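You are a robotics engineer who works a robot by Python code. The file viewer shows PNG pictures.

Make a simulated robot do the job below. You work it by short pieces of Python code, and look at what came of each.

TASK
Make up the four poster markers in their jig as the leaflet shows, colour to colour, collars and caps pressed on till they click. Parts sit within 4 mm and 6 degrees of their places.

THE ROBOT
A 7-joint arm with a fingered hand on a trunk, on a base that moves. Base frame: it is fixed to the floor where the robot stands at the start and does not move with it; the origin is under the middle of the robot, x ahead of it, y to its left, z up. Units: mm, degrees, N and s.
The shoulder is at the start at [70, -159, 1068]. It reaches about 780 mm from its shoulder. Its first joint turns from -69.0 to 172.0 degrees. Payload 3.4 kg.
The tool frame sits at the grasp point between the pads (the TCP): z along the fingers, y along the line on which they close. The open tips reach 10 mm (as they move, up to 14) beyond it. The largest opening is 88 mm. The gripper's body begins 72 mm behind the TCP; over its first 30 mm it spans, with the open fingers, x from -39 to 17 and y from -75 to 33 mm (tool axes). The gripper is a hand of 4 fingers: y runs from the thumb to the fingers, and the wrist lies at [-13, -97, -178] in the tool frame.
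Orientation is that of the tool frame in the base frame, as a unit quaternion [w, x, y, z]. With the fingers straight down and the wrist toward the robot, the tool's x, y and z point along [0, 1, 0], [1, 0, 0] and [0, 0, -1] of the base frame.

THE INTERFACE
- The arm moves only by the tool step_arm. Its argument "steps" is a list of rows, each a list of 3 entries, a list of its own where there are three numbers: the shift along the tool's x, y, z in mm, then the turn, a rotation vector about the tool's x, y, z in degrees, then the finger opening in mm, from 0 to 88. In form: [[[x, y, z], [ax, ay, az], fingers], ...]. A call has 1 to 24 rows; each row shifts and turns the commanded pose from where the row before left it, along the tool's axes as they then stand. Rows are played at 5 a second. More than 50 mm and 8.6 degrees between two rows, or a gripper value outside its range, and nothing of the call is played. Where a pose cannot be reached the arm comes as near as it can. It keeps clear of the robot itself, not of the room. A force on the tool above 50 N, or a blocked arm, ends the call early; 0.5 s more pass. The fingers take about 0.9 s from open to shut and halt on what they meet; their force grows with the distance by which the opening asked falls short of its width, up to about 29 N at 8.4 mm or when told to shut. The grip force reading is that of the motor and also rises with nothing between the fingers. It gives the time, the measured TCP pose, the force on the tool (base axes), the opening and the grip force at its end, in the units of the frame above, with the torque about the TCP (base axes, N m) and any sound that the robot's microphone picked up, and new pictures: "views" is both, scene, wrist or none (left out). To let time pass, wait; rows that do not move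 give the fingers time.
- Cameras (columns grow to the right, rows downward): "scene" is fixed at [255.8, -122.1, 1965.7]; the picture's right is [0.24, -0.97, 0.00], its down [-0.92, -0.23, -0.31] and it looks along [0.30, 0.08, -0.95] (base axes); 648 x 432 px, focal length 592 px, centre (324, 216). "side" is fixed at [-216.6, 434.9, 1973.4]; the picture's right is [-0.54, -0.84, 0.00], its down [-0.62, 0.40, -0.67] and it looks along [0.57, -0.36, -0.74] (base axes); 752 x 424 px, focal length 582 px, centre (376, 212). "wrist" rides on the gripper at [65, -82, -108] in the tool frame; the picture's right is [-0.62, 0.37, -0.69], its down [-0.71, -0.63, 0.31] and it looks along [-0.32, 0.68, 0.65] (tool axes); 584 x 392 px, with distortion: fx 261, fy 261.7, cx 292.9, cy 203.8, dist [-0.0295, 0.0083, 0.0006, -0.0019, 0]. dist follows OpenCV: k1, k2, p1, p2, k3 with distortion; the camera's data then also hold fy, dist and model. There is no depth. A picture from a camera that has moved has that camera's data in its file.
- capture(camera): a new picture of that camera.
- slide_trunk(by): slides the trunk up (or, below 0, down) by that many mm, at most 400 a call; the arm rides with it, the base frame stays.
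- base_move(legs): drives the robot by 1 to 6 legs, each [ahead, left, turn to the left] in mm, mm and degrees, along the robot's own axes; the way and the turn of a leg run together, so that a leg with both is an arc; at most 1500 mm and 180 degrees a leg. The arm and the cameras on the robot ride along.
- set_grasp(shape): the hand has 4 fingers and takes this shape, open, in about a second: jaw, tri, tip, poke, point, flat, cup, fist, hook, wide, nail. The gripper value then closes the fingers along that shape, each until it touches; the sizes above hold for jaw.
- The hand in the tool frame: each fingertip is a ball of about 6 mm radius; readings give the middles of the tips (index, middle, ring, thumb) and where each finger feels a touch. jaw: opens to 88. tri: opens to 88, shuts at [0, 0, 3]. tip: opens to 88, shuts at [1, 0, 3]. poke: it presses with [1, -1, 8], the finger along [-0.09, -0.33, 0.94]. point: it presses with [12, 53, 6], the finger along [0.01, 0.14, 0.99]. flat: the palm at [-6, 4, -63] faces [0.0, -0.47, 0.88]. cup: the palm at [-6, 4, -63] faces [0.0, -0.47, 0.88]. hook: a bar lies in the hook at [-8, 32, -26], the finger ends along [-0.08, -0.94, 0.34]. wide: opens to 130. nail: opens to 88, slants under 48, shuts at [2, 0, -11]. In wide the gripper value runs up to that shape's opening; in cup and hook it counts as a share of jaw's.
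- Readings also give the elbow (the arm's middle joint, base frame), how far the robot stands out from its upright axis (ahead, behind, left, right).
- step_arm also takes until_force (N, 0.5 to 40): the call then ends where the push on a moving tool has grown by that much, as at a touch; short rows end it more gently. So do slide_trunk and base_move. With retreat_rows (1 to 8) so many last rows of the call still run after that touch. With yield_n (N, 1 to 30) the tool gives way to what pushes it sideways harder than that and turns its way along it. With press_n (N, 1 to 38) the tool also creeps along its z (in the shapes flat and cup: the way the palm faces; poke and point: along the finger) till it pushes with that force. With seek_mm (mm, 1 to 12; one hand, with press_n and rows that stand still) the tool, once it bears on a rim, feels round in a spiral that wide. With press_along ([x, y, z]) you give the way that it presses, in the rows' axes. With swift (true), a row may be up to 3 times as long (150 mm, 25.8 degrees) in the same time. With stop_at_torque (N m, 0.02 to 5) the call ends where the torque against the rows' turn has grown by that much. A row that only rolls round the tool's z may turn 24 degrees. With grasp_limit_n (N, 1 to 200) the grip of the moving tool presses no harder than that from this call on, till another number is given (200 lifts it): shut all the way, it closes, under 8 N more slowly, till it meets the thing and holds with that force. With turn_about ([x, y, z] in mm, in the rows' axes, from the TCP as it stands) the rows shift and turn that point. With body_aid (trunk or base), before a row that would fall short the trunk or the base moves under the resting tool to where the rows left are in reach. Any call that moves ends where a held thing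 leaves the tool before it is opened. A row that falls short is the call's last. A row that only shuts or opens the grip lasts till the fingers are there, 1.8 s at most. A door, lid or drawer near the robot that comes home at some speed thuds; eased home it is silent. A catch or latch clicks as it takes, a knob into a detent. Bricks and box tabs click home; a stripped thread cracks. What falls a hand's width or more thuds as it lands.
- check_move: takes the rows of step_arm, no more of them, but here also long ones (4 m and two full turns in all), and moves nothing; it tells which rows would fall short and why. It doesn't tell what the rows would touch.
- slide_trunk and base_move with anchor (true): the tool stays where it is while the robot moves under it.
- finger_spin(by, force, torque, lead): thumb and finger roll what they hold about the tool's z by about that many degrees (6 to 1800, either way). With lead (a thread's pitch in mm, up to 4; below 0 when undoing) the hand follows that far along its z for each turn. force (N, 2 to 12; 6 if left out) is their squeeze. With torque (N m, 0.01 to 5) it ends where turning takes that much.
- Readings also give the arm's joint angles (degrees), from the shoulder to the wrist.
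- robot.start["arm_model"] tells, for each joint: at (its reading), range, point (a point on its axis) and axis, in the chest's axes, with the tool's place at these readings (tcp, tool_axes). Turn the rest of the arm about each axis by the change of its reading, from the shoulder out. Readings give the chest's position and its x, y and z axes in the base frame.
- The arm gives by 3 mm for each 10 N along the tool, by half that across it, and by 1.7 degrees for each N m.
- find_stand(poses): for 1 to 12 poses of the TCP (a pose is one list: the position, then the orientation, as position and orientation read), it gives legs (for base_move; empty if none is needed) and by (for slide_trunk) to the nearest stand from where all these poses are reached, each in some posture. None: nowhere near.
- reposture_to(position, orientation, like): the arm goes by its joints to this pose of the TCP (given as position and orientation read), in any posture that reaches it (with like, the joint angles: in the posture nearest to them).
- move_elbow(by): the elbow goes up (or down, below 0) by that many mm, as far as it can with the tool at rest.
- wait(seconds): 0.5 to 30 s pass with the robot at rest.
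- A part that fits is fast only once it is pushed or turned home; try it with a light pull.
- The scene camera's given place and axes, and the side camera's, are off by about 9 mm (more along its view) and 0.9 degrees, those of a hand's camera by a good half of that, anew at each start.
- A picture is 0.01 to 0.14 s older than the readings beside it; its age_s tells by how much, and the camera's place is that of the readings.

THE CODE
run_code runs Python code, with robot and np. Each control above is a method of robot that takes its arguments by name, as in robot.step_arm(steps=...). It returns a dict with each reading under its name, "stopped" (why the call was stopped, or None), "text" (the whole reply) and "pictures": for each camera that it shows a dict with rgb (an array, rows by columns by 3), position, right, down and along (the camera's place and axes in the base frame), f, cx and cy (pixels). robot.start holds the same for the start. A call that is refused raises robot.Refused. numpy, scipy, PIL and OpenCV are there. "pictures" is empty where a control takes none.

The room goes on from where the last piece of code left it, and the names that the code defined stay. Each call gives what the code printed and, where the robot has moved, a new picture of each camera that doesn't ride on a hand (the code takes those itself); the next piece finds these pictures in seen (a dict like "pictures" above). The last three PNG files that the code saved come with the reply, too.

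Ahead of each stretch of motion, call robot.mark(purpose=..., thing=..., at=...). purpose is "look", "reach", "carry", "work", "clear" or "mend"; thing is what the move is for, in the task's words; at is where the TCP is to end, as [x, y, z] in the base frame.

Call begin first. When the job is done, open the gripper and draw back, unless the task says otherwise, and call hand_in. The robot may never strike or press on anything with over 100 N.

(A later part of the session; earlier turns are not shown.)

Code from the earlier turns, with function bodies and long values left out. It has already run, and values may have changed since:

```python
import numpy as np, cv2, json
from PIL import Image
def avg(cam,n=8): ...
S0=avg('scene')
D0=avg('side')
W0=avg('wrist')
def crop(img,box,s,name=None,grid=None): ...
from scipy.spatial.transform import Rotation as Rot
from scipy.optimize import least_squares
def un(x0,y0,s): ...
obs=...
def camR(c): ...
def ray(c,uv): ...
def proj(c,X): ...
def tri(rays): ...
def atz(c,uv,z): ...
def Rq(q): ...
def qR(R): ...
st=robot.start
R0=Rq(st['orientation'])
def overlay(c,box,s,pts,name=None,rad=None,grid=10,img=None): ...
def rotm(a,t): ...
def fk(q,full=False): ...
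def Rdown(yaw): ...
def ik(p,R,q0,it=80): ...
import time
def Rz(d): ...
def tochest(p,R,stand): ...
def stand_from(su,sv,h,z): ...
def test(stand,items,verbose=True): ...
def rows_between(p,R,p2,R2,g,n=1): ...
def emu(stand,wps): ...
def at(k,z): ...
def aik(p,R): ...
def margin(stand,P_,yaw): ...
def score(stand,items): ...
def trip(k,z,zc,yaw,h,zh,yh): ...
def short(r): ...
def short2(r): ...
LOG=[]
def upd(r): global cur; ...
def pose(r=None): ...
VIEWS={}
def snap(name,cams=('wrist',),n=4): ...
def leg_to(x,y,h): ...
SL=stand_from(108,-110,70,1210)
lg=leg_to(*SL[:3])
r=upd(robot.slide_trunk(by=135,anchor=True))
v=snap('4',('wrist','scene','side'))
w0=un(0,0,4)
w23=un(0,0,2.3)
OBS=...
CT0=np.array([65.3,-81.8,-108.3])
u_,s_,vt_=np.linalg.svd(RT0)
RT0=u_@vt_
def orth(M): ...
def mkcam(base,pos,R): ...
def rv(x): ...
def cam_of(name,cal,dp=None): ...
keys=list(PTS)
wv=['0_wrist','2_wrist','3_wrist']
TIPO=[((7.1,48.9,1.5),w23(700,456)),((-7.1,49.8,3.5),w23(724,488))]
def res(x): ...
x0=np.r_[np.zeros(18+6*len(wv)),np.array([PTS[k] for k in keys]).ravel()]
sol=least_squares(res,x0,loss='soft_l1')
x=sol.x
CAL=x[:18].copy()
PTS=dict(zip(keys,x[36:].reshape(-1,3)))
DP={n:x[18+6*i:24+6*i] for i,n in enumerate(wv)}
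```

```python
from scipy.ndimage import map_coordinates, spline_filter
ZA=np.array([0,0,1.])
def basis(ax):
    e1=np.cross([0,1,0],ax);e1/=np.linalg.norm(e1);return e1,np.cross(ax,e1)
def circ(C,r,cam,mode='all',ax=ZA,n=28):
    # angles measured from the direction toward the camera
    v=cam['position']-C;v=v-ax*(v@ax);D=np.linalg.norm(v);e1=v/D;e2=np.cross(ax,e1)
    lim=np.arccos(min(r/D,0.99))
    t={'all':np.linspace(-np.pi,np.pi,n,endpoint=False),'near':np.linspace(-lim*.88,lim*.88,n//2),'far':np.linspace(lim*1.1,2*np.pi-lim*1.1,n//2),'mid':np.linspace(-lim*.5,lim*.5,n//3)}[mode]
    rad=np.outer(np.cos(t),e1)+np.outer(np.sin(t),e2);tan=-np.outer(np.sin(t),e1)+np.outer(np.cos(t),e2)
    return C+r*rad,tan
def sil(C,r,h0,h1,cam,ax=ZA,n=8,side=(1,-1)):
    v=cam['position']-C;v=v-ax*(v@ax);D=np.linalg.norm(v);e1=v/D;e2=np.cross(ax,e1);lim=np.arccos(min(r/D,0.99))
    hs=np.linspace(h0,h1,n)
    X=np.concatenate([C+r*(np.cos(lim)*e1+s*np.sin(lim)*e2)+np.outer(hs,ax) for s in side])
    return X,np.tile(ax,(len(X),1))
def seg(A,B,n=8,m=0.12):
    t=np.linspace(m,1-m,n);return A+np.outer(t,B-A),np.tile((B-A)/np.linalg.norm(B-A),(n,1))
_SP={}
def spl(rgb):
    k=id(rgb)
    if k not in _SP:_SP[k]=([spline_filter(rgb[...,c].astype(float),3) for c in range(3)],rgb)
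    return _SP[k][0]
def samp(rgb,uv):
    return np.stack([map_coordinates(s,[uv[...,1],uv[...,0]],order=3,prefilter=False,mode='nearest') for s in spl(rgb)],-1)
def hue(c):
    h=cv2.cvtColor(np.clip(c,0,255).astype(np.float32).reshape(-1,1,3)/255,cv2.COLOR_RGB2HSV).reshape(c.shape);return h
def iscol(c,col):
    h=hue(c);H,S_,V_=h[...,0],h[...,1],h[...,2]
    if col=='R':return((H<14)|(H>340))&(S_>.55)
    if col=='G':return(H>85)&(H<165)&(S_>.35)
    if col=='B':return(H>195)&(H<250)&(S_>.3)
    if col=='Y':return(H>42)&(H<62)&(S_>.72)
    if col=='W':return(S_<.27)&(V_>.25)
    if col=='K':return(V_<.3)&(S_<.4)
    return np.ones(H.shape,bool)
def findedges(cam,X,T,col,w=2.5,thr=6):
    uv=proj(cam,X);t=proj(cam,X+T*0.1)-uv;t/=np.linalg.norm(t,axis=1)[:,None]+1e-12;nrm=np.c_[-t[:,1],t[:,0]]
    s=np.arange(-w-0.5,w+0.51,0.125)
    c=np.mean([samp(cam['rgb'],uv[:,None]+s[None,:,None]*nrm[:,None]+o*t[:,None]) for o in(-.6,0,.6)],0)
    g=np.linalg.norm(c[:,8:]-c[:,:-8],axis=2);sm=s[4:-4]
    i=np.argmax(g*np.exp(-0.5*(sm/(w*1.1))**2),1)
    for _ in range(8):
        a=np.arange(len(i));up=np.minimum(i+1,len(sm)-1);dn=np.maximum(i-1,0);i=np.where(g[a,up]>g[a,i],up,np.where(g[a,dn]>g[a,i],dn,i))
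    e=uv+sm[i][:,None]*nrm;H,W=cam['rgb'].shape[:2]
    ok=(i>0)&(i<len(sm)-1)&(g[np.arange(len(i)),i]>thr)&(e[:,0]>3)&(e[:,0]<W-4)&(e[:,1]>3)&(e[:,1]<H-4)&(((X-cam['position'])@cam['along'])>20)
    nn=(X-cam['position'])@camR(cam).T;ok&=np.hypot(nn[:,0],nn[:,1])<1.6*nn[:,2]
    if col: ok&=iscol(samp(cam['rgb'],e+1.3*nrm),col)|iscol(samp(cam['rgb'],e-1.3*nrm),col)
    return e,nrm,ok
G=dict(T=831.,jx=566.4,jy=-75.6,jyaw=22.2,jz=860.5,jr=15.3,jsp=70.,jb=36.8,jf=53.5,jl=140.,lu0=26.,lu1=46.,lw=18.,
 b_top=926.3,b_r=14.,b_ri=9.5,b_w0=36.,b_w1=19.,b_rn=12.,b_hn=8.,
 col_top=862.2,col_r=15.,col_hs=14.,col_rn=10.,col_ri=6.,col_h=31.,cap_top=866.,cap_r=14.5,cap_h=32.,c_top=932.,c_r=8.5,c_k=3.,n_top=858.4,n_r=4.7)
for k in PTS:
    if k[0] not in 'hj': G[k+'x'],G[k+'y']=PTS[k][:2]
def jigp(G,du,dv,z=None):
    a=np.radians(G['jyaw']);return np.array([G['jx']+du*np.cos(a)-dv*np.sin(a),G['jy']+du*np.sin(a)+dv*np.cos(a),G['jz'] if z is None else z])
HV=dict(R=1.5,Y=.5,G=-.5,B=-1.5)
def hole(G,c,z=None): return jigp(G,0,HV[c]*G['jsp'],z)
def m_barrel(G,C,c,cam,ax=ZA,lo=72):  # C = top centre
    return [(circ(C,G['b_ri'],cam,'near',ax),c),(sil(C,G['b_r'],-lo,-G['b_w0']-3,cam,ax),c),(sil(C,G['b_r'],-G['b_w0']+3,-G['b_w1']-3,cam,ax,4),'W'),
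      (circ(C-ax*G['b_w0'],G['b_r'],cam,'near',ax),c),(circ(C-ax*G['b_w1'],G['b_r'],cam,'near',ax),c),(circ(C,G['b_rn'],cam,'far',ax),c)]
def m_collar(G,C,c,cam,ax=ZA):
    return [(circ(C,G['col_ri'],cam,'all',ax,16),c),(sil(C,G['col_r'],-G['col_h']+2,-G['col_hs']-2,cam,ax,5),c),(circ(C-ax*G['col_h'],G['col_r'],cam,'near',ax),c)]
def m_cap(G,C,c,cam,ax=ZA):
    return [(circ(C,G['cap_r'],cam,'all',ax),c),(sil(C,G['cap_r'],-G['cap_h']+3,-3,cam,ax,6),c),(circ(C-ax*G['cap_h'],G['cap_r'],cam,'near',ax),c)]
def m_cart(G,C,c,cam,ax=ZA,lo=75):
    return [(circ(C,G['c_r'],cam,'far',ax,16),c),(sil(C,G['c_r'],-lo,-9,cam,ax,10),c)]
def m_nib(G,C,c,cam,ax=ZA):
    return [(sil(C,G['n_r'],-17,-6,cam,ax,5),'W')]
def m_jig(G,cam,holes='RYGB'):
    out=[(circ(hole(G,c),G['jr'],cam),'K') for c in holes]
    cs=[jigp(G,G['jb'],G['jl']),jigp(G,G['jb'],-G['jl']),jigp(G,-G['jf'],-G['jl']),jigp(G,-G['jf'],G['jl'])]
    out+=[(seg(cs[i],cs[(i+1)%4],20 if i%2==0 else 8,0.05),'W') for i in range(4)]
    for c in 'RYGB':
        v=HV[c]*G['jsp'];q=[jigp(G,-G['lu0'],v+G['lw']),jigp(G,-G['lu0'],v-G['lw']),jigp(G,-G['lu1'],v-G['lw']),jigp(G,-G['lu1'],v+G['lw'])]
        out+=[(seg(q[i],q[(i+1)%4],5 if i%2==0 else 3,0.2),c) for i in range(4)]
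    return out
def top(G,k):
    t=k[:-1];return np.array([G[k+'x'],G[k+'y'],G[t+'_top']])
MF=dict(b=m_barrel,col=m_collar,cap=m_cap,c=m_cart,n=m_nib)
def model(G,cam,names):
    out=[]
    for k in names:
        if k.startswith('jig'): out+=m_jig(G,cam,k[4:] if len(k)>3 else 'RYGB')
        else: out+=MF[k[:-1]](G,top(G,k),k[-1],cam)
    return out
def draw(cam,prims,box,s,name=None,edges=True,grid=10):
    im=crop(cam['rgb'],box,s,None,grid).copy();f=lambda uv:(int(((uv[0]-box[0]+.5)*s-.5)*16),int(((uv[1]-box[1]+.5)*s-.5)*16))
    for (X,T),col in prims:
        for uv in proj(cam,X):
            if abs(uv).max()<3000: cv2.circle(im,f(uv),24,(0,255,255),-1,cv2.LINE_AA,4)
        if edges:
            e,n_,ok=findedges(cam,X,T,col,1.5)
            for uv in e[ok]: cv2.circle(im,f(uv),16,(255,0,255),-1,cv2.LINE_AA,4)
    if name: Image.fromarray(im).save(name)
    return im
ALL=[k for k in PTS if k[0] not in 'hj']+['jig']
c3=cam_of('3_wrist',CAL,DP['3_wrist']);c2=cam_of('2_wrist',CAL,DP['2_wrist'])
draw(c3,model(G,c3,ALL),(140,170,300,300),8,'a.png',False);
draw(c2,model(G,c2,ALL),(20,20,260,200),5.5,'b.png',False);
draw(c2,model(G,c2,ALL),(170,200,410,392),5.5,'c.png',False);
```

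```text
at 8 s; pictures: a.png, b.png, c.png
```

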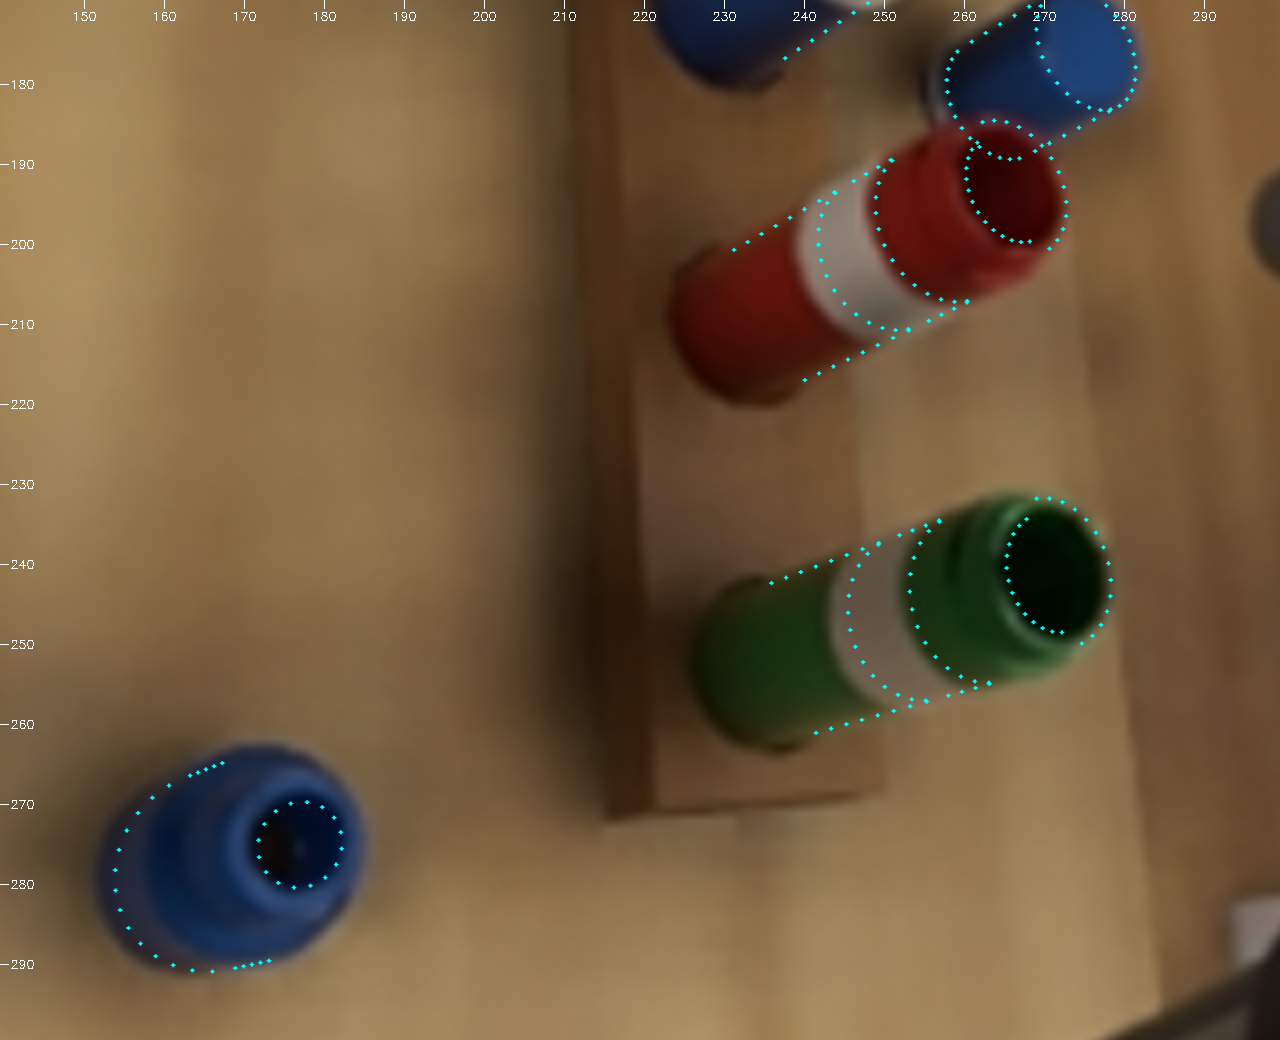

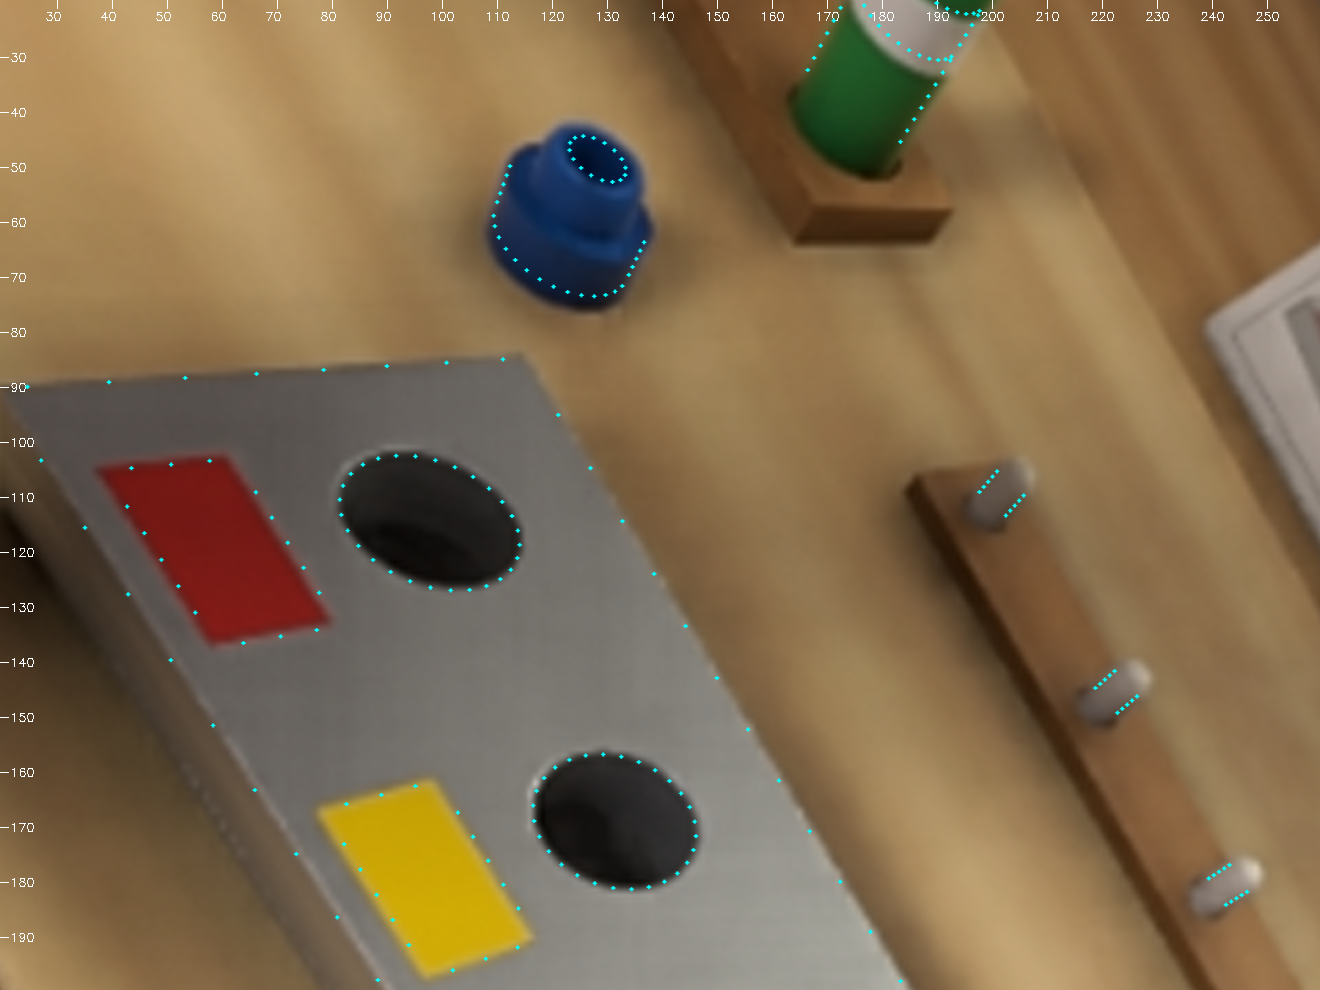

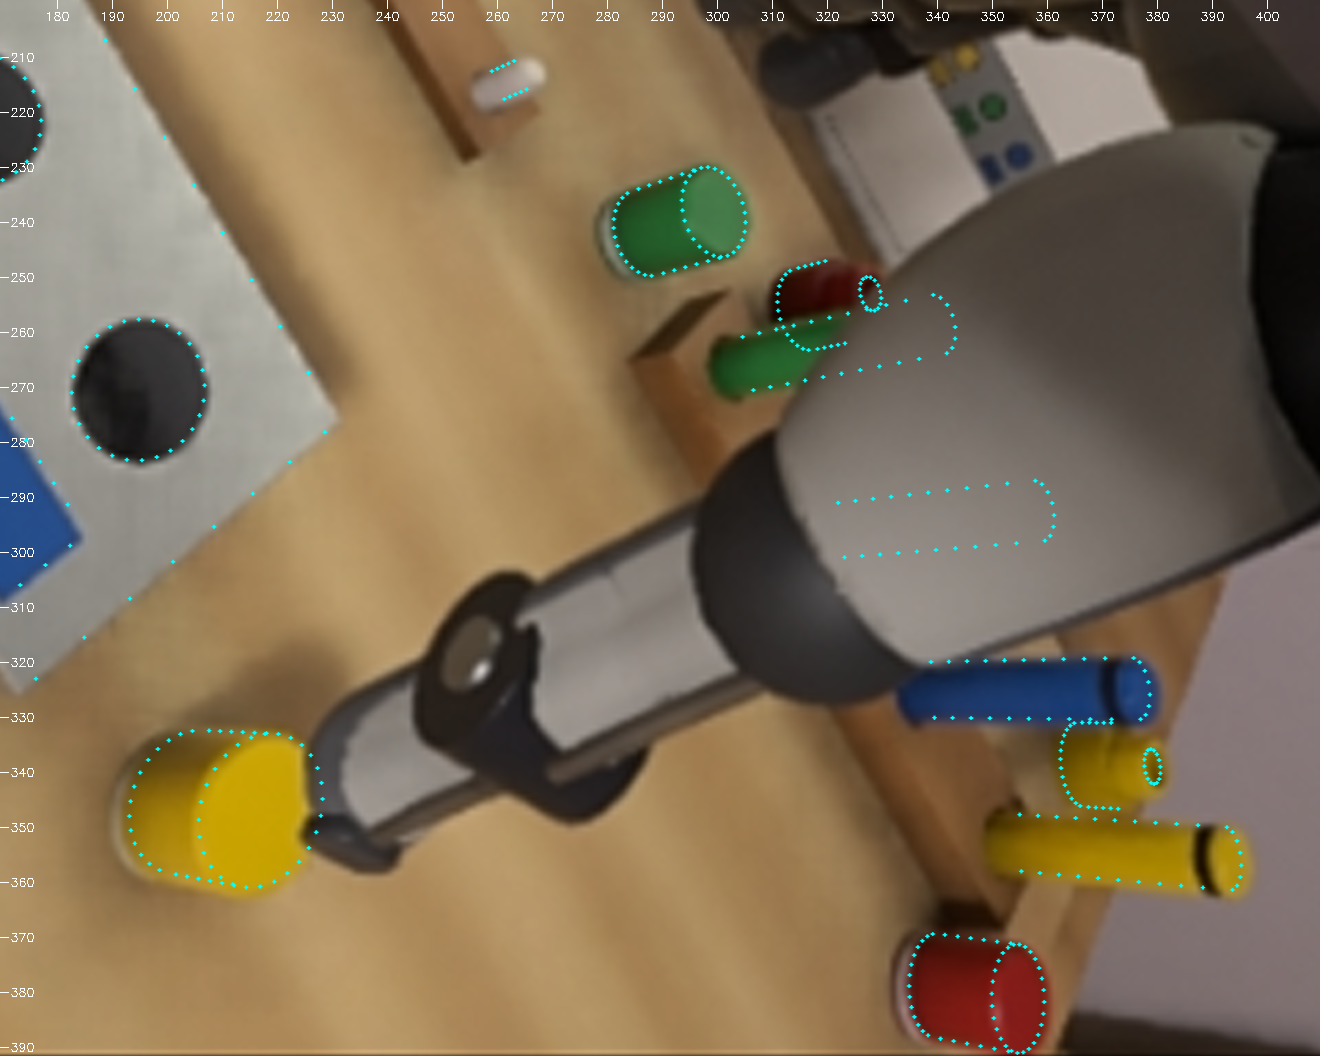

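```python
G.update(b_w0=41.,b_w1=20.,col_h=34.,col_r=15.5,col_ri=7.,cap_r=15.,b_ri=10.,c_r=8.8)
for i in range(18):G['cal%d'%i]=CAL[i]
def getcal(G): return np.array([G['cal%d'%i] for i in range(18)])
def camG(G,name):
    dp=np.array([G.get('%s_dp%d'%(name,i),0.) for i in range(6)]) if name.endswith('wrist') else None
    return cam_of(name,getcal(G),dp)
class Track(dict):
    def __init__(s,d): super().__init__(d);s.used=set()
    def __getitem__(s,k): s.used.add(k);return dict.__getitem__(s,k)
    def get(s,k,d=None): s.used.add(k);return dict.get(s,k,d)
def stack(prims): return np.concatenate([p[0][0] for p in prims])
def ba(G,views,free,priors,iters=4,ws=(2.5,2,1.5,1.5),extra=None,sig=0.35):
    free=list(free);idx={k:i for i,k in enumerate(free)}
    for k in free:G.setdefault(k,0.)
    for it in range(iters):
        H=np.zeros((len(free),)*2);b=np.zeros(len(free));stats={}
        for vn,names in views.items():
            Tk=Track(G);cam=camG(Tk,vn);ck=[k for k in Tk.used if k in idx];cams={}
            for k in ck: G2=dict(G);G2[k]+=.01;cams[k]=camG(G2,vn)
            rs=[]
            for nm in names:
                Tk=Track(G);prims=model(Tk,cam,[nm]);mk=[k for k in Tk.used if k in idx]
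                F=[findedges(cam,X,T,col,ws[min(it,len(ws)-1)]) for (X,T),col in prims]
                e,n_,ok=[np.concatenate([f[i] for f in F]) for i in range(3)]
                if ok.sum()<3: continue
                X=stack(prims)[ok];e=e[ok];n_=n_[ok];uv=proj(cam,X);r=((uv-e)*n_).sum(1);J=np.zeros((len(r),len(free)))
                for k in ck:J[:,idx[k]]+=((proj(cams[k],X)-uv)*n_).sum(1)/.01
                for k in mk: G2=dict(G);G2[k]+=.01;J[:,idx[k]]+=((proj(cam,stack(model(G2,cam,[nm]))[ok])-uv)*n_).sum(1)/.01
                w=1/(1+(r/(sig*(2 if it==0 else 1)))**2)/(sig*2)**2
                H+=J.T@(J*w[:,None]);b+=J.T@(w*r);rs.append(r)
            rs=np.concatenate(rs) if rs else np.zeros(1);stats[vn]=(len(rs),round(float(np.median(abs(rs))),2))
        for k in free:
            m,s=priors.get(k,(G[k],5.));H[idx[k],idx[k]]+=1/s**2;b[idx[k]]+=(G[k]-m)/s**2
        if extra:
            Tk=Track(G);r=extra(Tk);J=np.zeros((len(r),len(free)))
            for k in Tk.used:
                if k in idx: G2=dict(G);G2[k]+=.01;J[:,idx[k]]=(extra(G2)-r)/.01
            H+=J.T@J;b+=J.T@r
        d=-np.linalg.solve(H,b)
        for k in free:G[k]+=d[idx[k]]
    print(stats);return dict(zip(free,np.sqrt(np.diag(np.linalg.inv(H)))))
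PRI={'cal%d'%i:(0,s) for i,s in enumerate([6,6,6,.6,.6,.6]*2+[3,3,3,.4,.4,.4])}
def dpkeys(n):
    ks=['%s_dp%d'%(n,i) for i in range(6)]
    for i,k in enumerate(ks):PRI[k]=(0,.6 if i<3 else .1)
    return ks
def tipres(G):
    cal=getcal(G);ct=mkcam(W0,CT0+cal[12:15],rv(cal[15:18])@RT0)
    return np.concatenate([(proj(ct,T)-uv)/.7 for T,uv in TIPO])
BV={'0_scene':ALL,'0_side':ALL,'0_wrist':['jig','capY','capR','cR','cB','cY','cG'],'2_wrist':['jig','bG','colB','capG','capY','capR','cB','cY','n1','n2','n3','n4'],
 '3_wrist':['jig','bY','bB','bR','bG','colB','colG','capB'],'4_wrist':['jig','bY','bB','bR','bG','colB','colG','capB']}
PRI.update(jsp=(70,.1),jl=(140,.3),n_top=(858.4,1.0))
free=[k for k in G if k not in('T','b_hn','col_hs','col_rn','c_k') and '_dp' not in k]+sum([dpkeys(n) for n in BV if n.endswith('wrist')],[])
t=time.time();sd=ba(G,BV,free,PRI,5,extra=tipres);print(time.time()-t)
print(getcal(G).reshape(3,6))
print({k:(round(G[k],2),round(sd[k],2)) for k in free if 'cal' not in k and '_dp' not in k}.__repr__().replace('np.float64',''))
for n in BV:
    if n.endswith('wrist'):print(n,np.array([G[k] for k in dpkeys(n)]))
c3=camG(G,'3_wrist');c2=camG(G,'2_wrist')
draw(c3,model(G,c3,ALL),(140,90,300,300),6,'a.png',False);
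draw(c2,model(G,c2,ALL),(20,20,260,200),5.5,'b.png',False);
```

```text
{'0_scene': (850, 0.12), '0_side': (900, 0.12), '0_wrist': (193, 0.12), '2_wrist': (521, 0.12), '3_wrist': (360, 0.12), '4_wrist': (364, 0.12)}
7.8566813468933105
[[ 5.25  1.47 -0.4  -0.39  0.12 -0.6 ]
 [ 0.35 -0.94  1.8   0.35  0.41  0.23]
 [ 2.4  -1.88 -3.73 -0.41 -0.01  0.71]]
{'jx': ((564.4), (0.68)), 'jy': ((-76.53), (0.5)), 'jyaw': ((22.09), (0.09)), 'jz': ((862.5), (0.88)), 'jr': ((15.4), (0.06)), 'jsp': ((70.09), (0.08)), 'jb': ((37.22), (0.18)), 'jf': ((53.48), (0.16)), 'jl': ((139.82), (0.17)), 'lu0': ((27.21), (0.15)), 'lu1': ((47.05), (0.15)), 'lw': ((17.86), (0.12)), 'b_top': ((927.21), (0.92)), 'b_r': ((14.44), (0.13)), 'b_ri': ((10.35), (0.17)), 'b_w0': ((41.1), (0.34)), 'b_w1': ((20.23), (0.32)), 'b_rn': ((11.23), (0.18)), 'col_top': ((863.24), (0.96)), 'col_r': ((15.55), (0.13)), 'col_ri': ((6.97), (0.1)), 'col_h': ((36.45), (0.44)), 'cap_top': ((867.66), (1.02)), 'cap_r': ((15.26), (0.08)), 'cap_h': ((32.4), (0.32)), 'c_top': ((934.32), (1.04)), 'c_r': ((9.09), (0.1)), 'n_top': ((858.4), (1.0)), 'n_r': ((4.73), (0.16)), 'bYx': ((569.05), (0.82)), 'bYy': ((369.3), (0.82)), 'bBx': ((593.81), (0.78)), 'bBy': ((308.79), (0.74)), 'bRx': ((618.16), (0.76)), 'bRy': ((248.21), (0.68)), 'bGx': ((642.59), (0.74)), 'bGy': ((187.88), (0.64)), 'capBx': ((666.13), (0.88)), 'capBy': ((339.62), (0.84)), 'colGx': ((531.22), (0.79)), 'colGy': ((321.48), (0.77)), 'colBx': ((566.96), (0.7)), 'colBy': ((127.98), (0.58)), 'n1x': ((666.15), (1.09)), 'n1y': ((70.83), (0.77)), 'n2x': ((691.89), (1.05)), 'n2y': ((10.53), (0.71)), 'n3x': ((714.71), (1.19)), 'n3y': ((-50.21), (0.7)), 'n4x': ((742.45), (1.37)), 'n4y': ((-110.03), (0.68)), 'capYx': ((609.36), (0.84)), 'capYy': ((-265.64), (0.58)), 'capGx': ((795.98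), (0.94)), 'capGy': ((-161.92), (0.68)), 'capRx': ((842.3), (1.18)), 'capRy': ((-422.51), (0.81)), 'colRx': ((870.92), (1.13)), 'colRy': ((-201.79), (0.82)), 'colYx': ((965.41), (1.4)), 'colYy': ((-402.68), (1.03)), 'cGx': ((804.82), (1.04)), 'cGy': ((-211.04), (0.73)), 'cRx': ((828.79), (1.08)), 'cRy': ((-271.41), (0.73)), 'cBx': ((853.31), (1.16)), 'cBy': ((-331.71), (0.76)), 'cYx': ((877.73), (1.25)), 'cYy': ((-392.13), (0.84))}
0_wrist [ 0.06  0.34  0.25  0.06 -0.04  0.04]
2_wrist [-0.19 -0.32 -0.21 -0.03  0.    0.07]
3_wrist [-0.27 -0.45  0.64 -0.02 -0.01 -0.03]
4_wrist [ 0.41  0.46 -0.7  -0.03 -0.04 -0.03]
at 8 s; pictures: a.png, b.png
```

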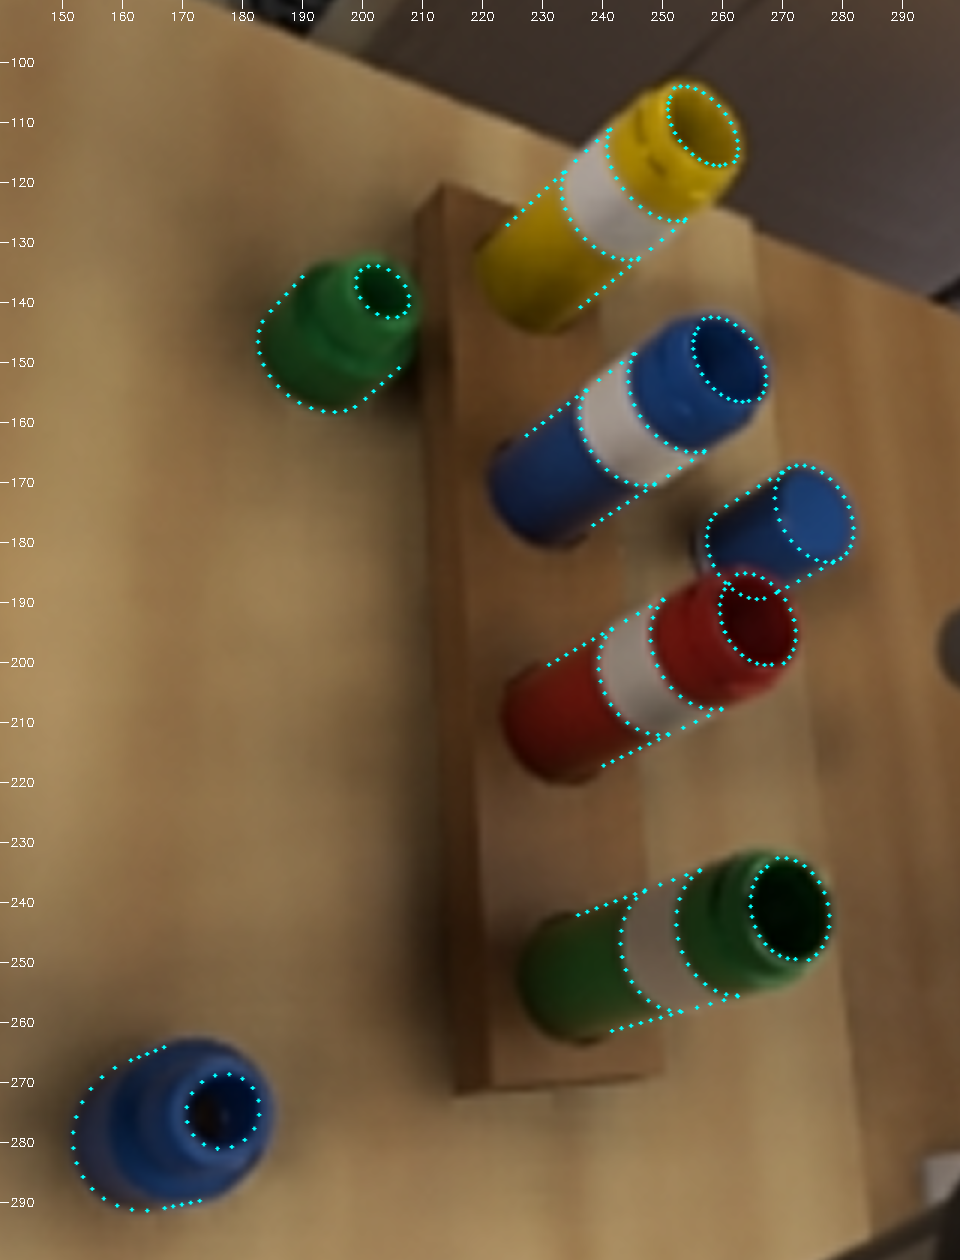

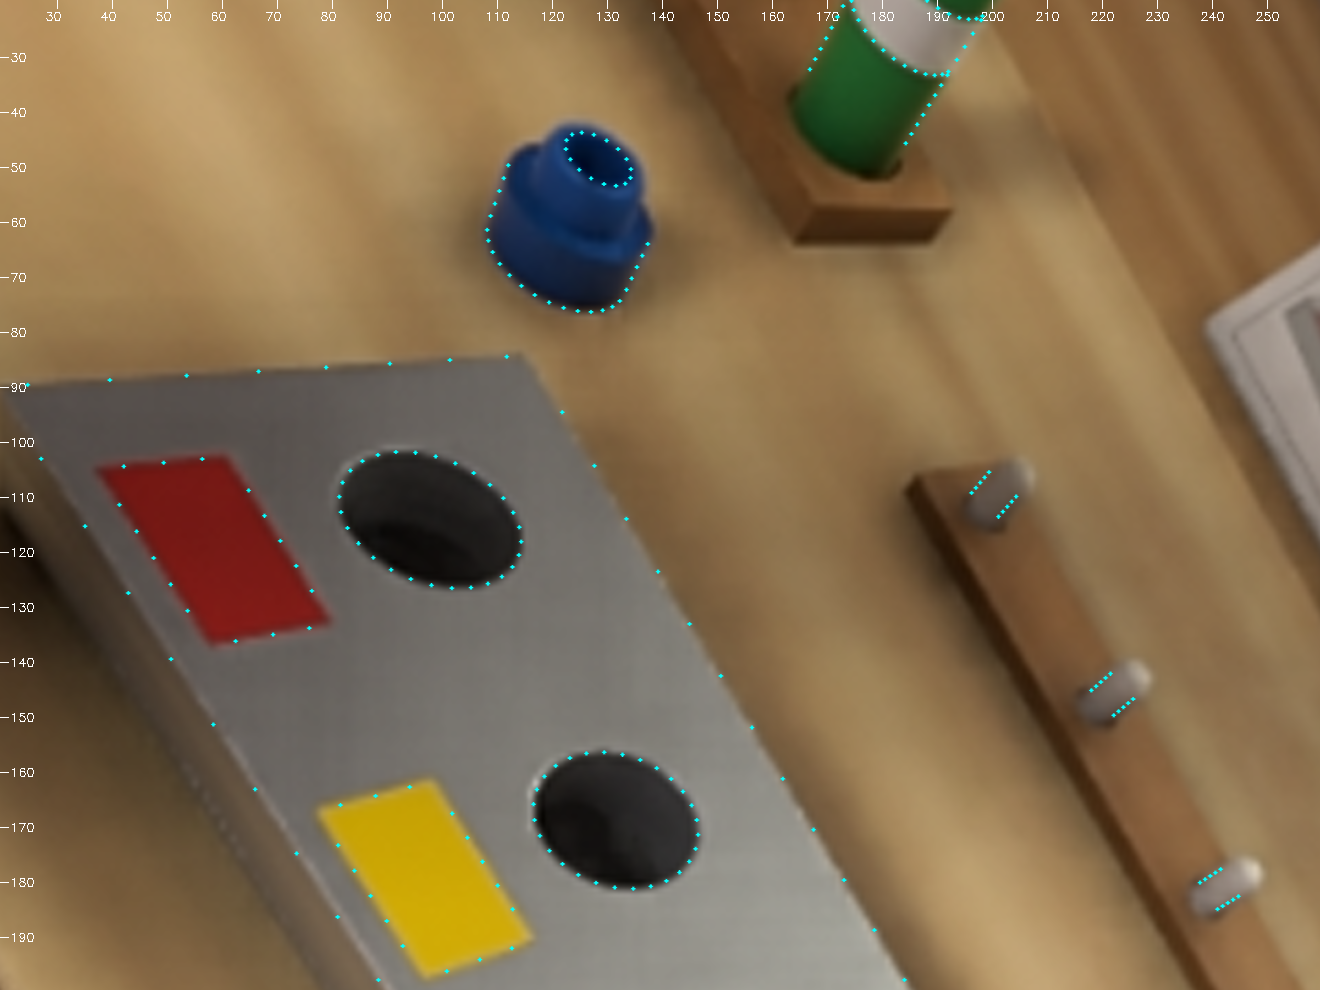

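```python
from scipy.interpolate import CubicSpline, PchipInterpolator
def resync():
    global CP,CR
    CP,CR=pose()
resync();CP=CP+np.array([G['4_wrist_dp%d'%i] for i in range(3)]);CG=88.
def yaw_of(R): return np.degrees(np.arctan2(R[1,1],R[0,1]))
def mkrows(poses,gs,p=None,R=None):
    p=CP.copy() if p is None else p;R=CR.copy() if R is None else R;rows=[]
    for (p2,R2),g in zip(poses,gs):
        rows.append([(R.T@(p2-p)).round(3).tolist(),np.degrees(Rot.from_matrix(R.T@R2).as_rotvec()).round(4).tolist(),float(round(g,1))]);p,R=p2,R2
    return rows
def say(r):
    ks=['stopped','time','position','ft_force','wrist_torque','finger_gap','gripper_force','fingertips','joint angles']
    skip={'text','pictures','orientation','shape','elbow','trunk travel left (down, up)','robot x, y, heading','stands out','chest position','chest axes'}
    print('; '.join('%s=%s'%(k,v) for k,v in r.items() if k not in skip and v is not None))
def run(poses,gs,quiet=False,**kw):
    global CP,CR,CG
    for i in range(0,len(poses),24):
        rows=mkrows(poses[i:i+24],gs[i:i+24]);r=upd(robot.step_arm(steps=rows,views='none',**kw))
        pe,Re=poses[i:i+24][-1];CG=gs[i:i+24][-1];pm,Rm=pose()
        err=pm-pe
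        if r['stopped'] or np.linalg.norm(err)>3 or 'press_n' in kw or 'yield_n' in kw: CP,CR=pm,Rm
        else:
            CP=pe+0.3*err;CR=Rot.from_rotvec(0.4*Rot.from_matrix(Rm@Re.T).as_rotvec()).as_matrix()@Re
        if not quiet: say(r);print('   err',err,'tilt',np.degrees(Rot.from_matrix(Rm@Re.T).as_rotvec()))
        if r['stopped']: break
    return r
def path(wps,R2=None,g=None,vmax=38.,rad=30.,rspan=(0.,1.),gspan=(0.,1.),vend=8.,v0=12.,acc=14.):
    # polyline with rounded corners, eased speed
    P_=[CP.copy()]+[np.array(w,float) for w in wps];R2=CR if R2 is None else R2;g=CG if g is None else g
    pts=[P_[0]]
    for i in range(1,len(P_)-1):
        a,b,c=P_[i-1:i+2];la=np.linalg.norm(b-a);lc=np.linalg.norm(c-b);ra=rad[i-1] if hasattr(rad,'__len__') else rad
        A=b+(a-b)/la*min(ra,la*(0.98 if i==1 else .5));C=b+(c-b)/lc*min(ra,lc*(0.98 if i==len(P_)-2 else .5))
        for t in np.linspace(0,1,12):pts.append((1-t)**2*A+2*t*(1-t)*b+t*t*C)
    pts.append(P_[-1]);pts=np.array(pts);s=np.r_[0,np.cumsum(np.linalg.norm(np.diff(pts,axis=0),axis=1)+1e-9)];L=s[-1]
    rvec=Rot.from_matrix(CR.T@R2).as_rotvec();ang=np.degrees(np.linalg.norm(rvec))
    if ang>1e-3: vmax=min(vmax,7.5*L*(rspan[1]-rspan[0])/ang)
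    ss=np.linspace(0,L,400);v=np.minimum(vmax,np.minimum(np.sqrt(v0**2*.25+2*acc*ss),np.sqrt(vend**2*.25+2*acc*.7*(L-ss))))
    tt=np.r_[0,np.cumsum(np.diff(ss)/v[1:])];n=max(1,int(np.ceil(tt[-1])));sk=np.interp(np.linspace(0,tt[-1],n+1)[1:],tt,ss)
    fr=lambda x,sp:np.clip((x/L-sp[0])/(sp[1]-sp[0]),0,1)
    poses=[(np.array([np.interp(x,s,pts[:,j]) for j in range(3)]),CR@Rot.from_rotvec(rvec*fr(x,rspan)).as_matrix()) for x in sk]
    gs=[g if fr(x,gspan)>0 else CG for x in sk]
    return poses,gs
def chk(poses,gs):
    t=robot.check_move(steps=mkrows(poses[:24],gs[:24]))['text'].split('\nfingertips')[0]
    if not t.startswith('every'): print('CHECK',t);return False
    return True
def go(wps,R2=None,g=None,kw={},**pk):
    poses,gs=path(wps,R2,g,**pk)
    if not chk(poses,gs): raise RuntimeError('not in reach')
    return run(poses,gs,**kw)
def addview(name,names,freeextra=()):
    BV[name]=names;ks=dpkeys(name)
    ba(G,{name:names},ks+list(freeextra),{**PRI,**{k:(0,2. if i<3 else .3) for i,k in enumerate(ks)}},4,ws=(4,3,2,1.5))
    print(name,np.array([G[k] for k in ks]))
tb=top(G,'bG')
robot.mark(purpose='reach',thing='green barrel',at=[float(tb[0]),float(tb[1]),910])
r=go([tb+[0,0,60],tb+[0,0,22]],Rdown(35),52)
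v=snap('5')
addview('5_wrist',['bY','bB','bR','bG','colB','capB'])
c=camG(G,'5_wrist');draw(c,model(G,c,ALL),(100,60,400,392),3.6,'a.png',False);
```

```text
time=10.6; position=[641.8, 189.6, 948.1]; ft_force=[-0.7, -0.1, 0.2]; wrist_torque=[-0.01, 0.03, -0.02]; finger_gap=51.6; gripper_force=0.1; fingertips=[[7.0, 32.1, 3.4], [-6.7, 31.5, 3.6], [-21.1, -5.6, -45.9], [-0.7, -31.9, 3.4]]; joint angles=[132.5, 35.8, -29.8, 83.3, 66.8, -7.9, -74.6]; joints allow a turn about the tool's z of=[20.0, -70.0]
   err [-0.79  1.72 -1.11] tilt [-0.11 -0.2  -0.03]
cam in tool [  66.51  -80.42 -107.29] [ 0.07 -0.08  0.05]
{'5_wrist': (188, 0.37)}
5_wrist [ 0.73  1.62 -1.54  0.18  0.21  0.01]
at 11 s; pictures: scene, side, a.png
```

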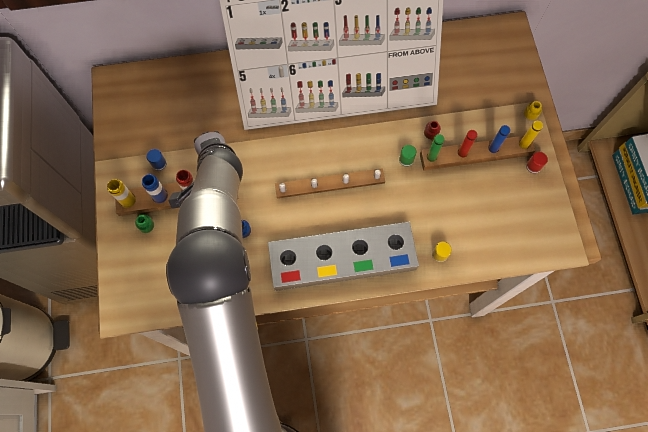

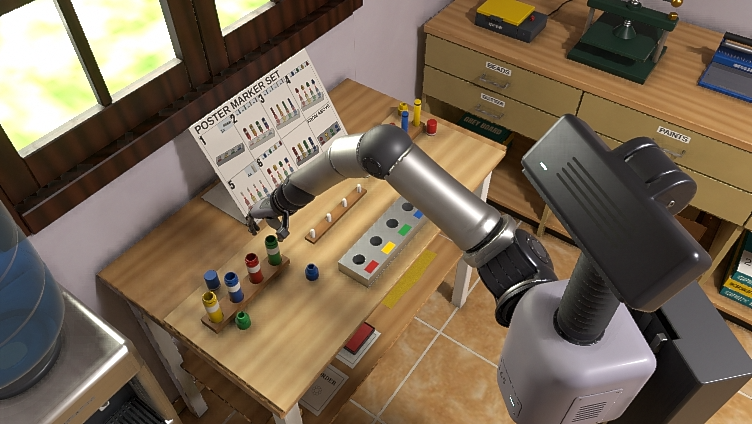

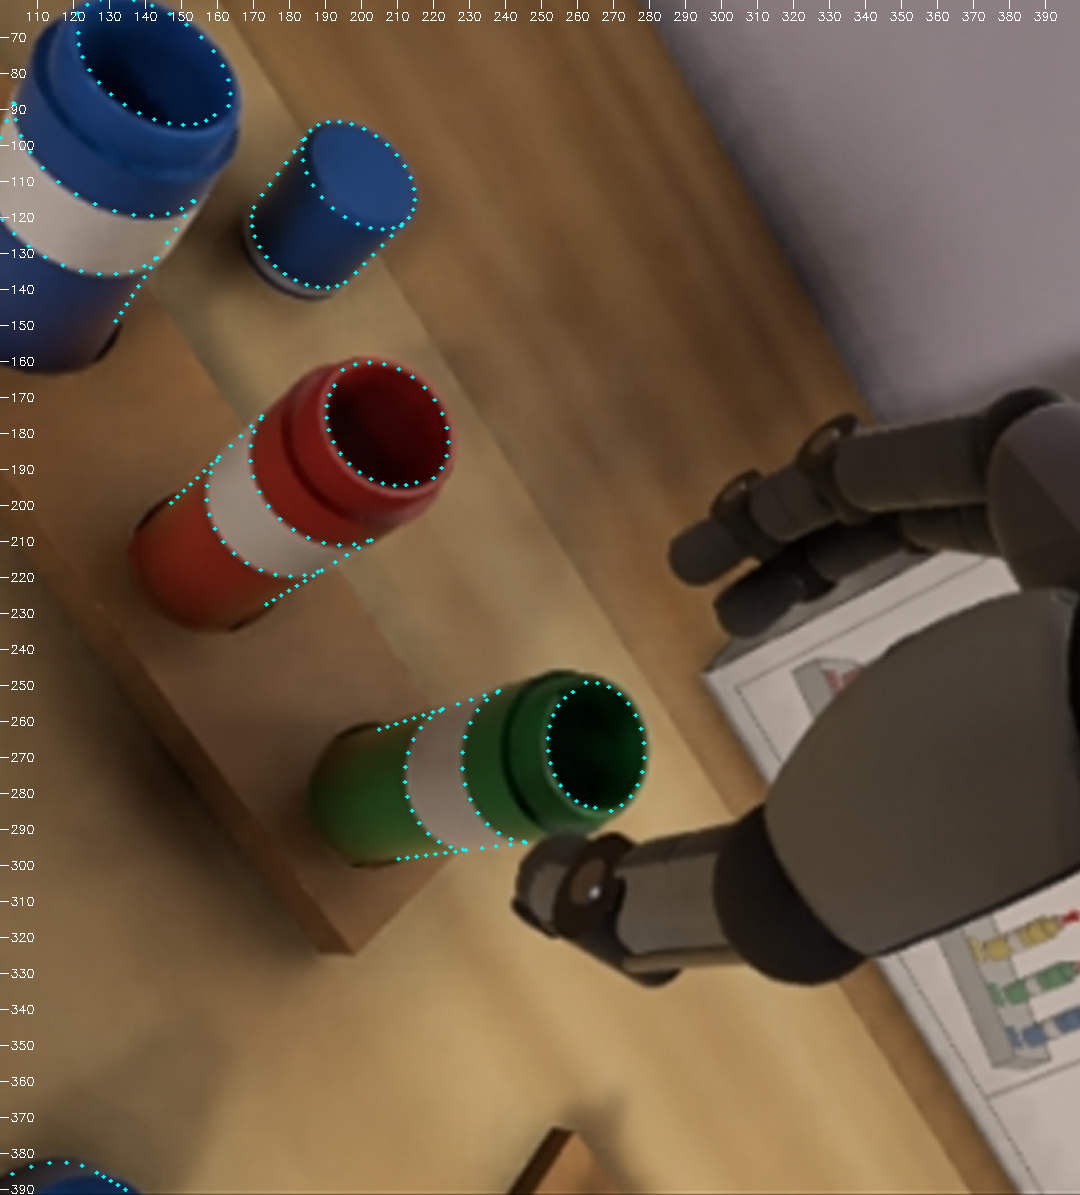

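```python
def m_tips(G,cam,vn,which=(0,1)):
    stt=VIEWS[vn]['state'];P_,R_=pose(stt);dp=np.array([G.get('%s_dp%d'%(vn,i),0.) for i in range(6)]);P_=P_+dp[:3];R_=rv(dp[3:])@R_
    out=[]
    for i in which:
        C=P_+R_@np.array(stt['fingertips'][i]);v=C-cam['position'];D=np.linalg.norm(v);v/=D
        d=R_@np.array([0,-0.3,1.]);e1=d-v*(d@v);e1/=np.linalg.norm(e1);e2=np.cross(v,e1);t=np.linspace(-1.35,1.35,14)
        rr=G['tip_r']/np.sqrt(1-(G['tip_r']/D)**2)
        out.append(((C+rr*(np.outer(np.cos(t),e1)+np.outer(np.sin(t),e2)),-np.outer(np.sin(t),e1)+np.outer(np.cos(t),e2)),None))
    return out
G['tip_r']=5.6
_model0=model
def model(G,cam,names):
    out=[]
    for k in names:
        if k.startswith('tips:'): out+=m_tips(G,cam,k[5:])
        else: out+=_model0(G,cam,[k])
    return out
for n in('2_wrist','3_wrist','5_wrist'):BV[n]=BV[n]+['tips:'+n]
def fullba(iters=4,ws=(2,1.5,1.5,1.5),fixed=()):
    global SD
    free=[k for k in G if k not in('T','b_hn','col_hs','col_rn','c_k')+tuple(fixed) and '_dp' not in k]+sum([dpkeys(n) for n in BV if n.endswith('wrist')],[])
    SD=ba(G,BV,free,PRI,iters,ws)
    print(getcal(G).reshape(3,6))
    print(', '.join('%s %.1f'%(k,G[k]) for k in free if 'cal' not in k and '_dp' not in k))
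    for n in BV:
        if n.endswith('wrist'):print(n,np.array([G[k] for k in dpkeys(n)]))
fullba()
def truepose(vn):
    P_,R_=pose(VIEWS[vn]['state']);dp=np.array([G.get('%s_dp%d'%(vn,i),0.) for i in range(6)]);return P_+dp[:3],rv(dp[3:])@R_
P_,R_=truepose('5_wrist');print('barrel top in tool',R_.T@(top(G,'bG')-P_))
c=camG(G,'5_wrist');draw(c,model(G,c,BV['5_wrist']),(180,160,340,330),7,'a.png',True);
```

```text
{'0_scene': (849, 0.12), '0_side': (901, 0.12), '0_wrist': (193, 0.12), '2_wrist': (551, 0.12), '3_wrist': (386, 0.12), '4_wrist': (362, 0.12), '5_wrist': (222, 0.25)}
[[ 5.13  1.94 -0.91 -0.36  0.07 -0.65]
 [ 1.58 -1.34  0.5   0.34  0.36  0.18]
 [ 2.87 -2.35 -4.63 -0.33  0.01  0.65]]
jx 563.3, jy -77.1, jyaw 22.0, jz 864.0, jr 15.4, jsp 70.0, jb 37.1, jf 53.4, jl 139.7, lu0 27.1, lu1 47.0, lw 17.8, b_top 929.0, b_r 14.6, b_ri 10.7, b_w0 41.0, b_w1 20.4, b_rn 11.1, col_top 864.9, col_r 15.5, col_ri 6.9, col_h 36.4, cap_top 869.1, cap_r 15.3, cap_h 32.5, c_top 935.5, c_r 9.1, n_top 858.4, n_r 4.6, bYx 568.5, bYy 367.8, bBx 593.0, bBy 307.3, bRx 617.3, bRy 247.0, bGx 641.7, bGy 186.7, capBx 665.2, capBy 338.0, colGx 530.6, colGy 320.1, colBx 566.0, colBy 127.0, n1x 664.9, n1y 69.8, n2x 690.2, n2y 9.5, n3x 713.1, n3y -51.1, n4x 740.6, n4y -110.8, capYx 608.0, capYy -266.0, capGx 794.4, capGy -162.6, capRx 840.4, capRy -422.7, colRx 868.9, colRy -202.5, colYx 963.1, colYy -403.1, cGx 803.2, cGy -211.7, cRx 827.1, cRy -271.9, cBx 851.4, cBy -332.1, cYx 875.9, cYy -392.6, tip_r 5.5
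0_wrist [-0.    0.29  0.26  0.04 -0.06  0.05]
2_wrist [-0.29 -0.64  0.06 -0.02  0.    0.09]
3_wrist [-0.26 -0.59  0.71 -0.02 -0.01 -0.02]
4_wrist [ 0.41  0.34 -0.64 -0.03 -0.04 -0.03]
5_wrist [ 0.11  0.61 -0.4  -0.    0.01 -0.04]
barrel top in tool [-2.63 -2.21 18.74]
at 11 s; pictures: a.png
```

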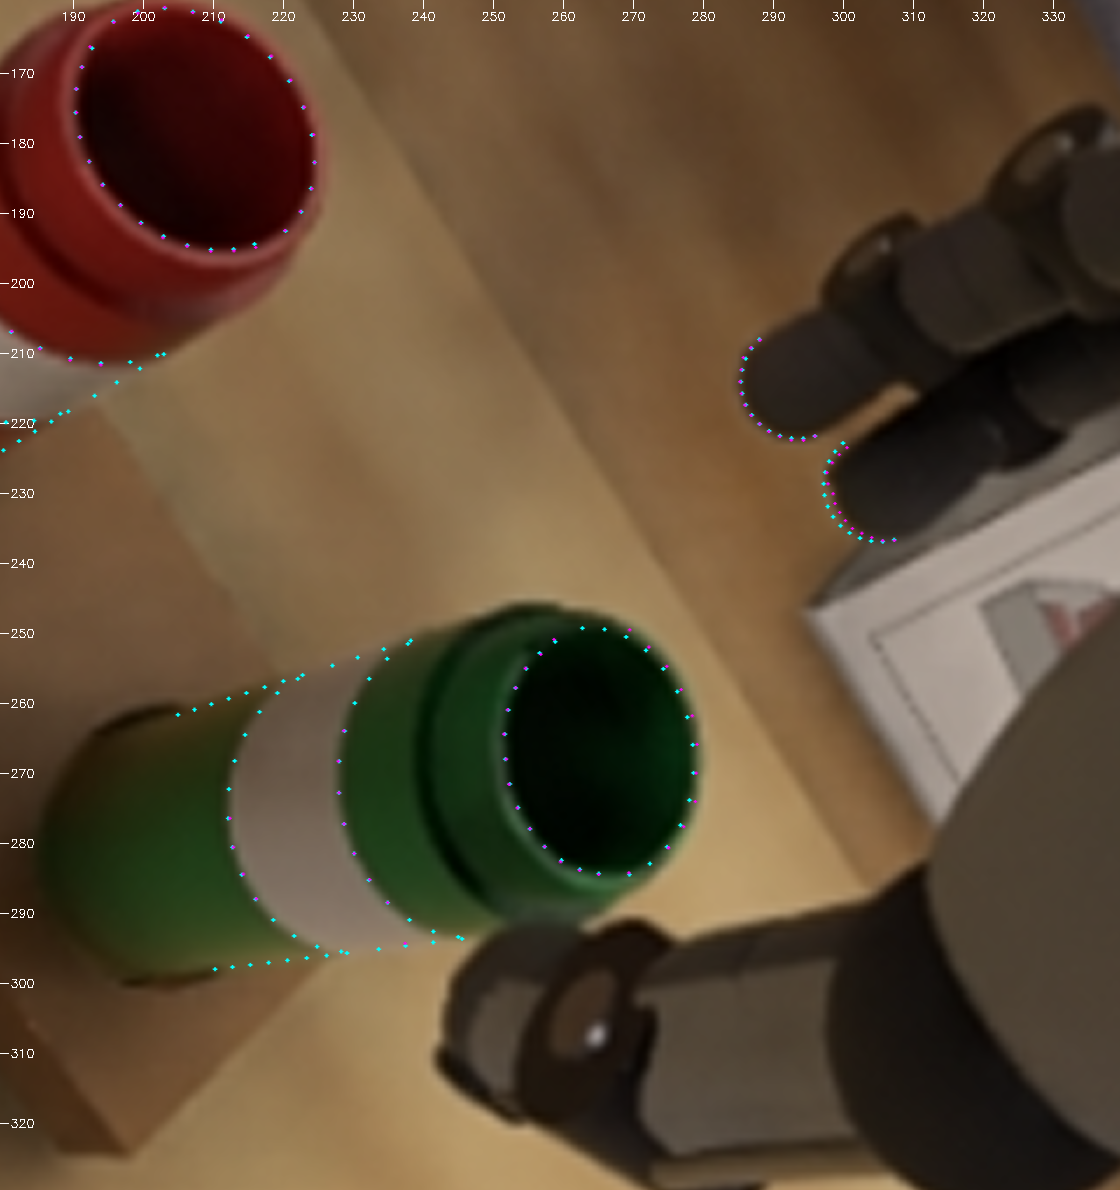

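```python
def iscol(c,col):
    h=hue(c);H,S_,V_=h[...,0],h[...,1],h[...,2]
    if col=='R':return((H<16)|(H>340))&(S_>.55)
    if col=='G':return(H>62)&(H<170)&(S_>.3)
    if col=='B':return(H>195)&(H<265)&(S_>.25)
    if col=='Y':return(H>40)&(H<62)&(S_>.72)
    if col=='W':return(S_<.36)&(V_>.22)
    if col=='K':return(V_<.3)&(S_<.4)
    return np.ones(H.shape,bool)
def settrue(vn):
    global CP,CR
    CP,CR=truepose(vn)
def hold(n=1,g=None,**kw): return run([(CP.copy(),CR.copy())]*n,[CG if g is None else g]*n,**kw)
settrue('5_wrist')
tb=top(G,'bG')
r=go([tb+[0,0,5],tb+[0,0,-17]],Rdown(35),46,rad=8)
v=snap('6')
r=hold(1,0,grasp_limit_n=14)
v=snap('7')
a=crop(VIEWS['6_wrist']['rgb'],(180,160,360,340),4);b=crop(VIEWS['7_wrist']['rgb'],(180,160,360,340),4);Image.fromarray(np.hstack([a,b])).save('a.png')
```

```text
time=11.7; position=[640.7, 185.9, 913.7]; ft_force=[0.6, 0.0, 0.0]; wrist_torque=[-0.04, 0.0, -0.03]; finger_gap=45.1; gripper_force=0.0; fingertips=[[6.9, 29.2, 2.8], [-7.0, 29.2, 3.0], [-21.6, -5.6, -47.5], [0.3, -28.7, 1.8]]; joint angles=[131.3, 44.9, -21.5, 82.0, 64.1, -0.6, -80.6]; joints allow a turn about the tool's z of=[100.0, -70.0]
   err [-0.97 -0.85  1.74] tilt [-0.11 -0.2  -0.03]
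cam in tool [  64.47  -81.35 -109.68] [ 0.11 -0.07  0.04]
time=13.5; position=[640.9, 186.0, 913.7]; ft_force=[-0.2, 0.2, 0.0]; mean force=[0.09, 0.08, 0.14]; wrist_torque=[-0.03, -0.01, 0.0]; finger_gap=21.7; gripper_force=13.7; fingertips=[[7.8, 15.6, 3.4], [-6.8, 17.6, 2.8], [-21.1, -6.1, -51.2], [0.2, -19.5, 1.9]]; touch=[[7.2, 11.5, 2.8], [-6.2, 12.8, 2.3], None, [0.2, -14.7, 2.2]]; joint angles=[131.4, 44.9, -21.5, 82.0, 64.1, -0.6, -80.6]; joints allow a turn about the tool's z of=[100.0, -70.0]
   err [-0.48 -0.49  1.22] tilt [-0.06 -0.12 -0.02]
cam in tool [  64.44  -81.49 -109.58] [ 0.08 -0.08  0.06]
at 14 s; pictures: scene, side, a.png
```

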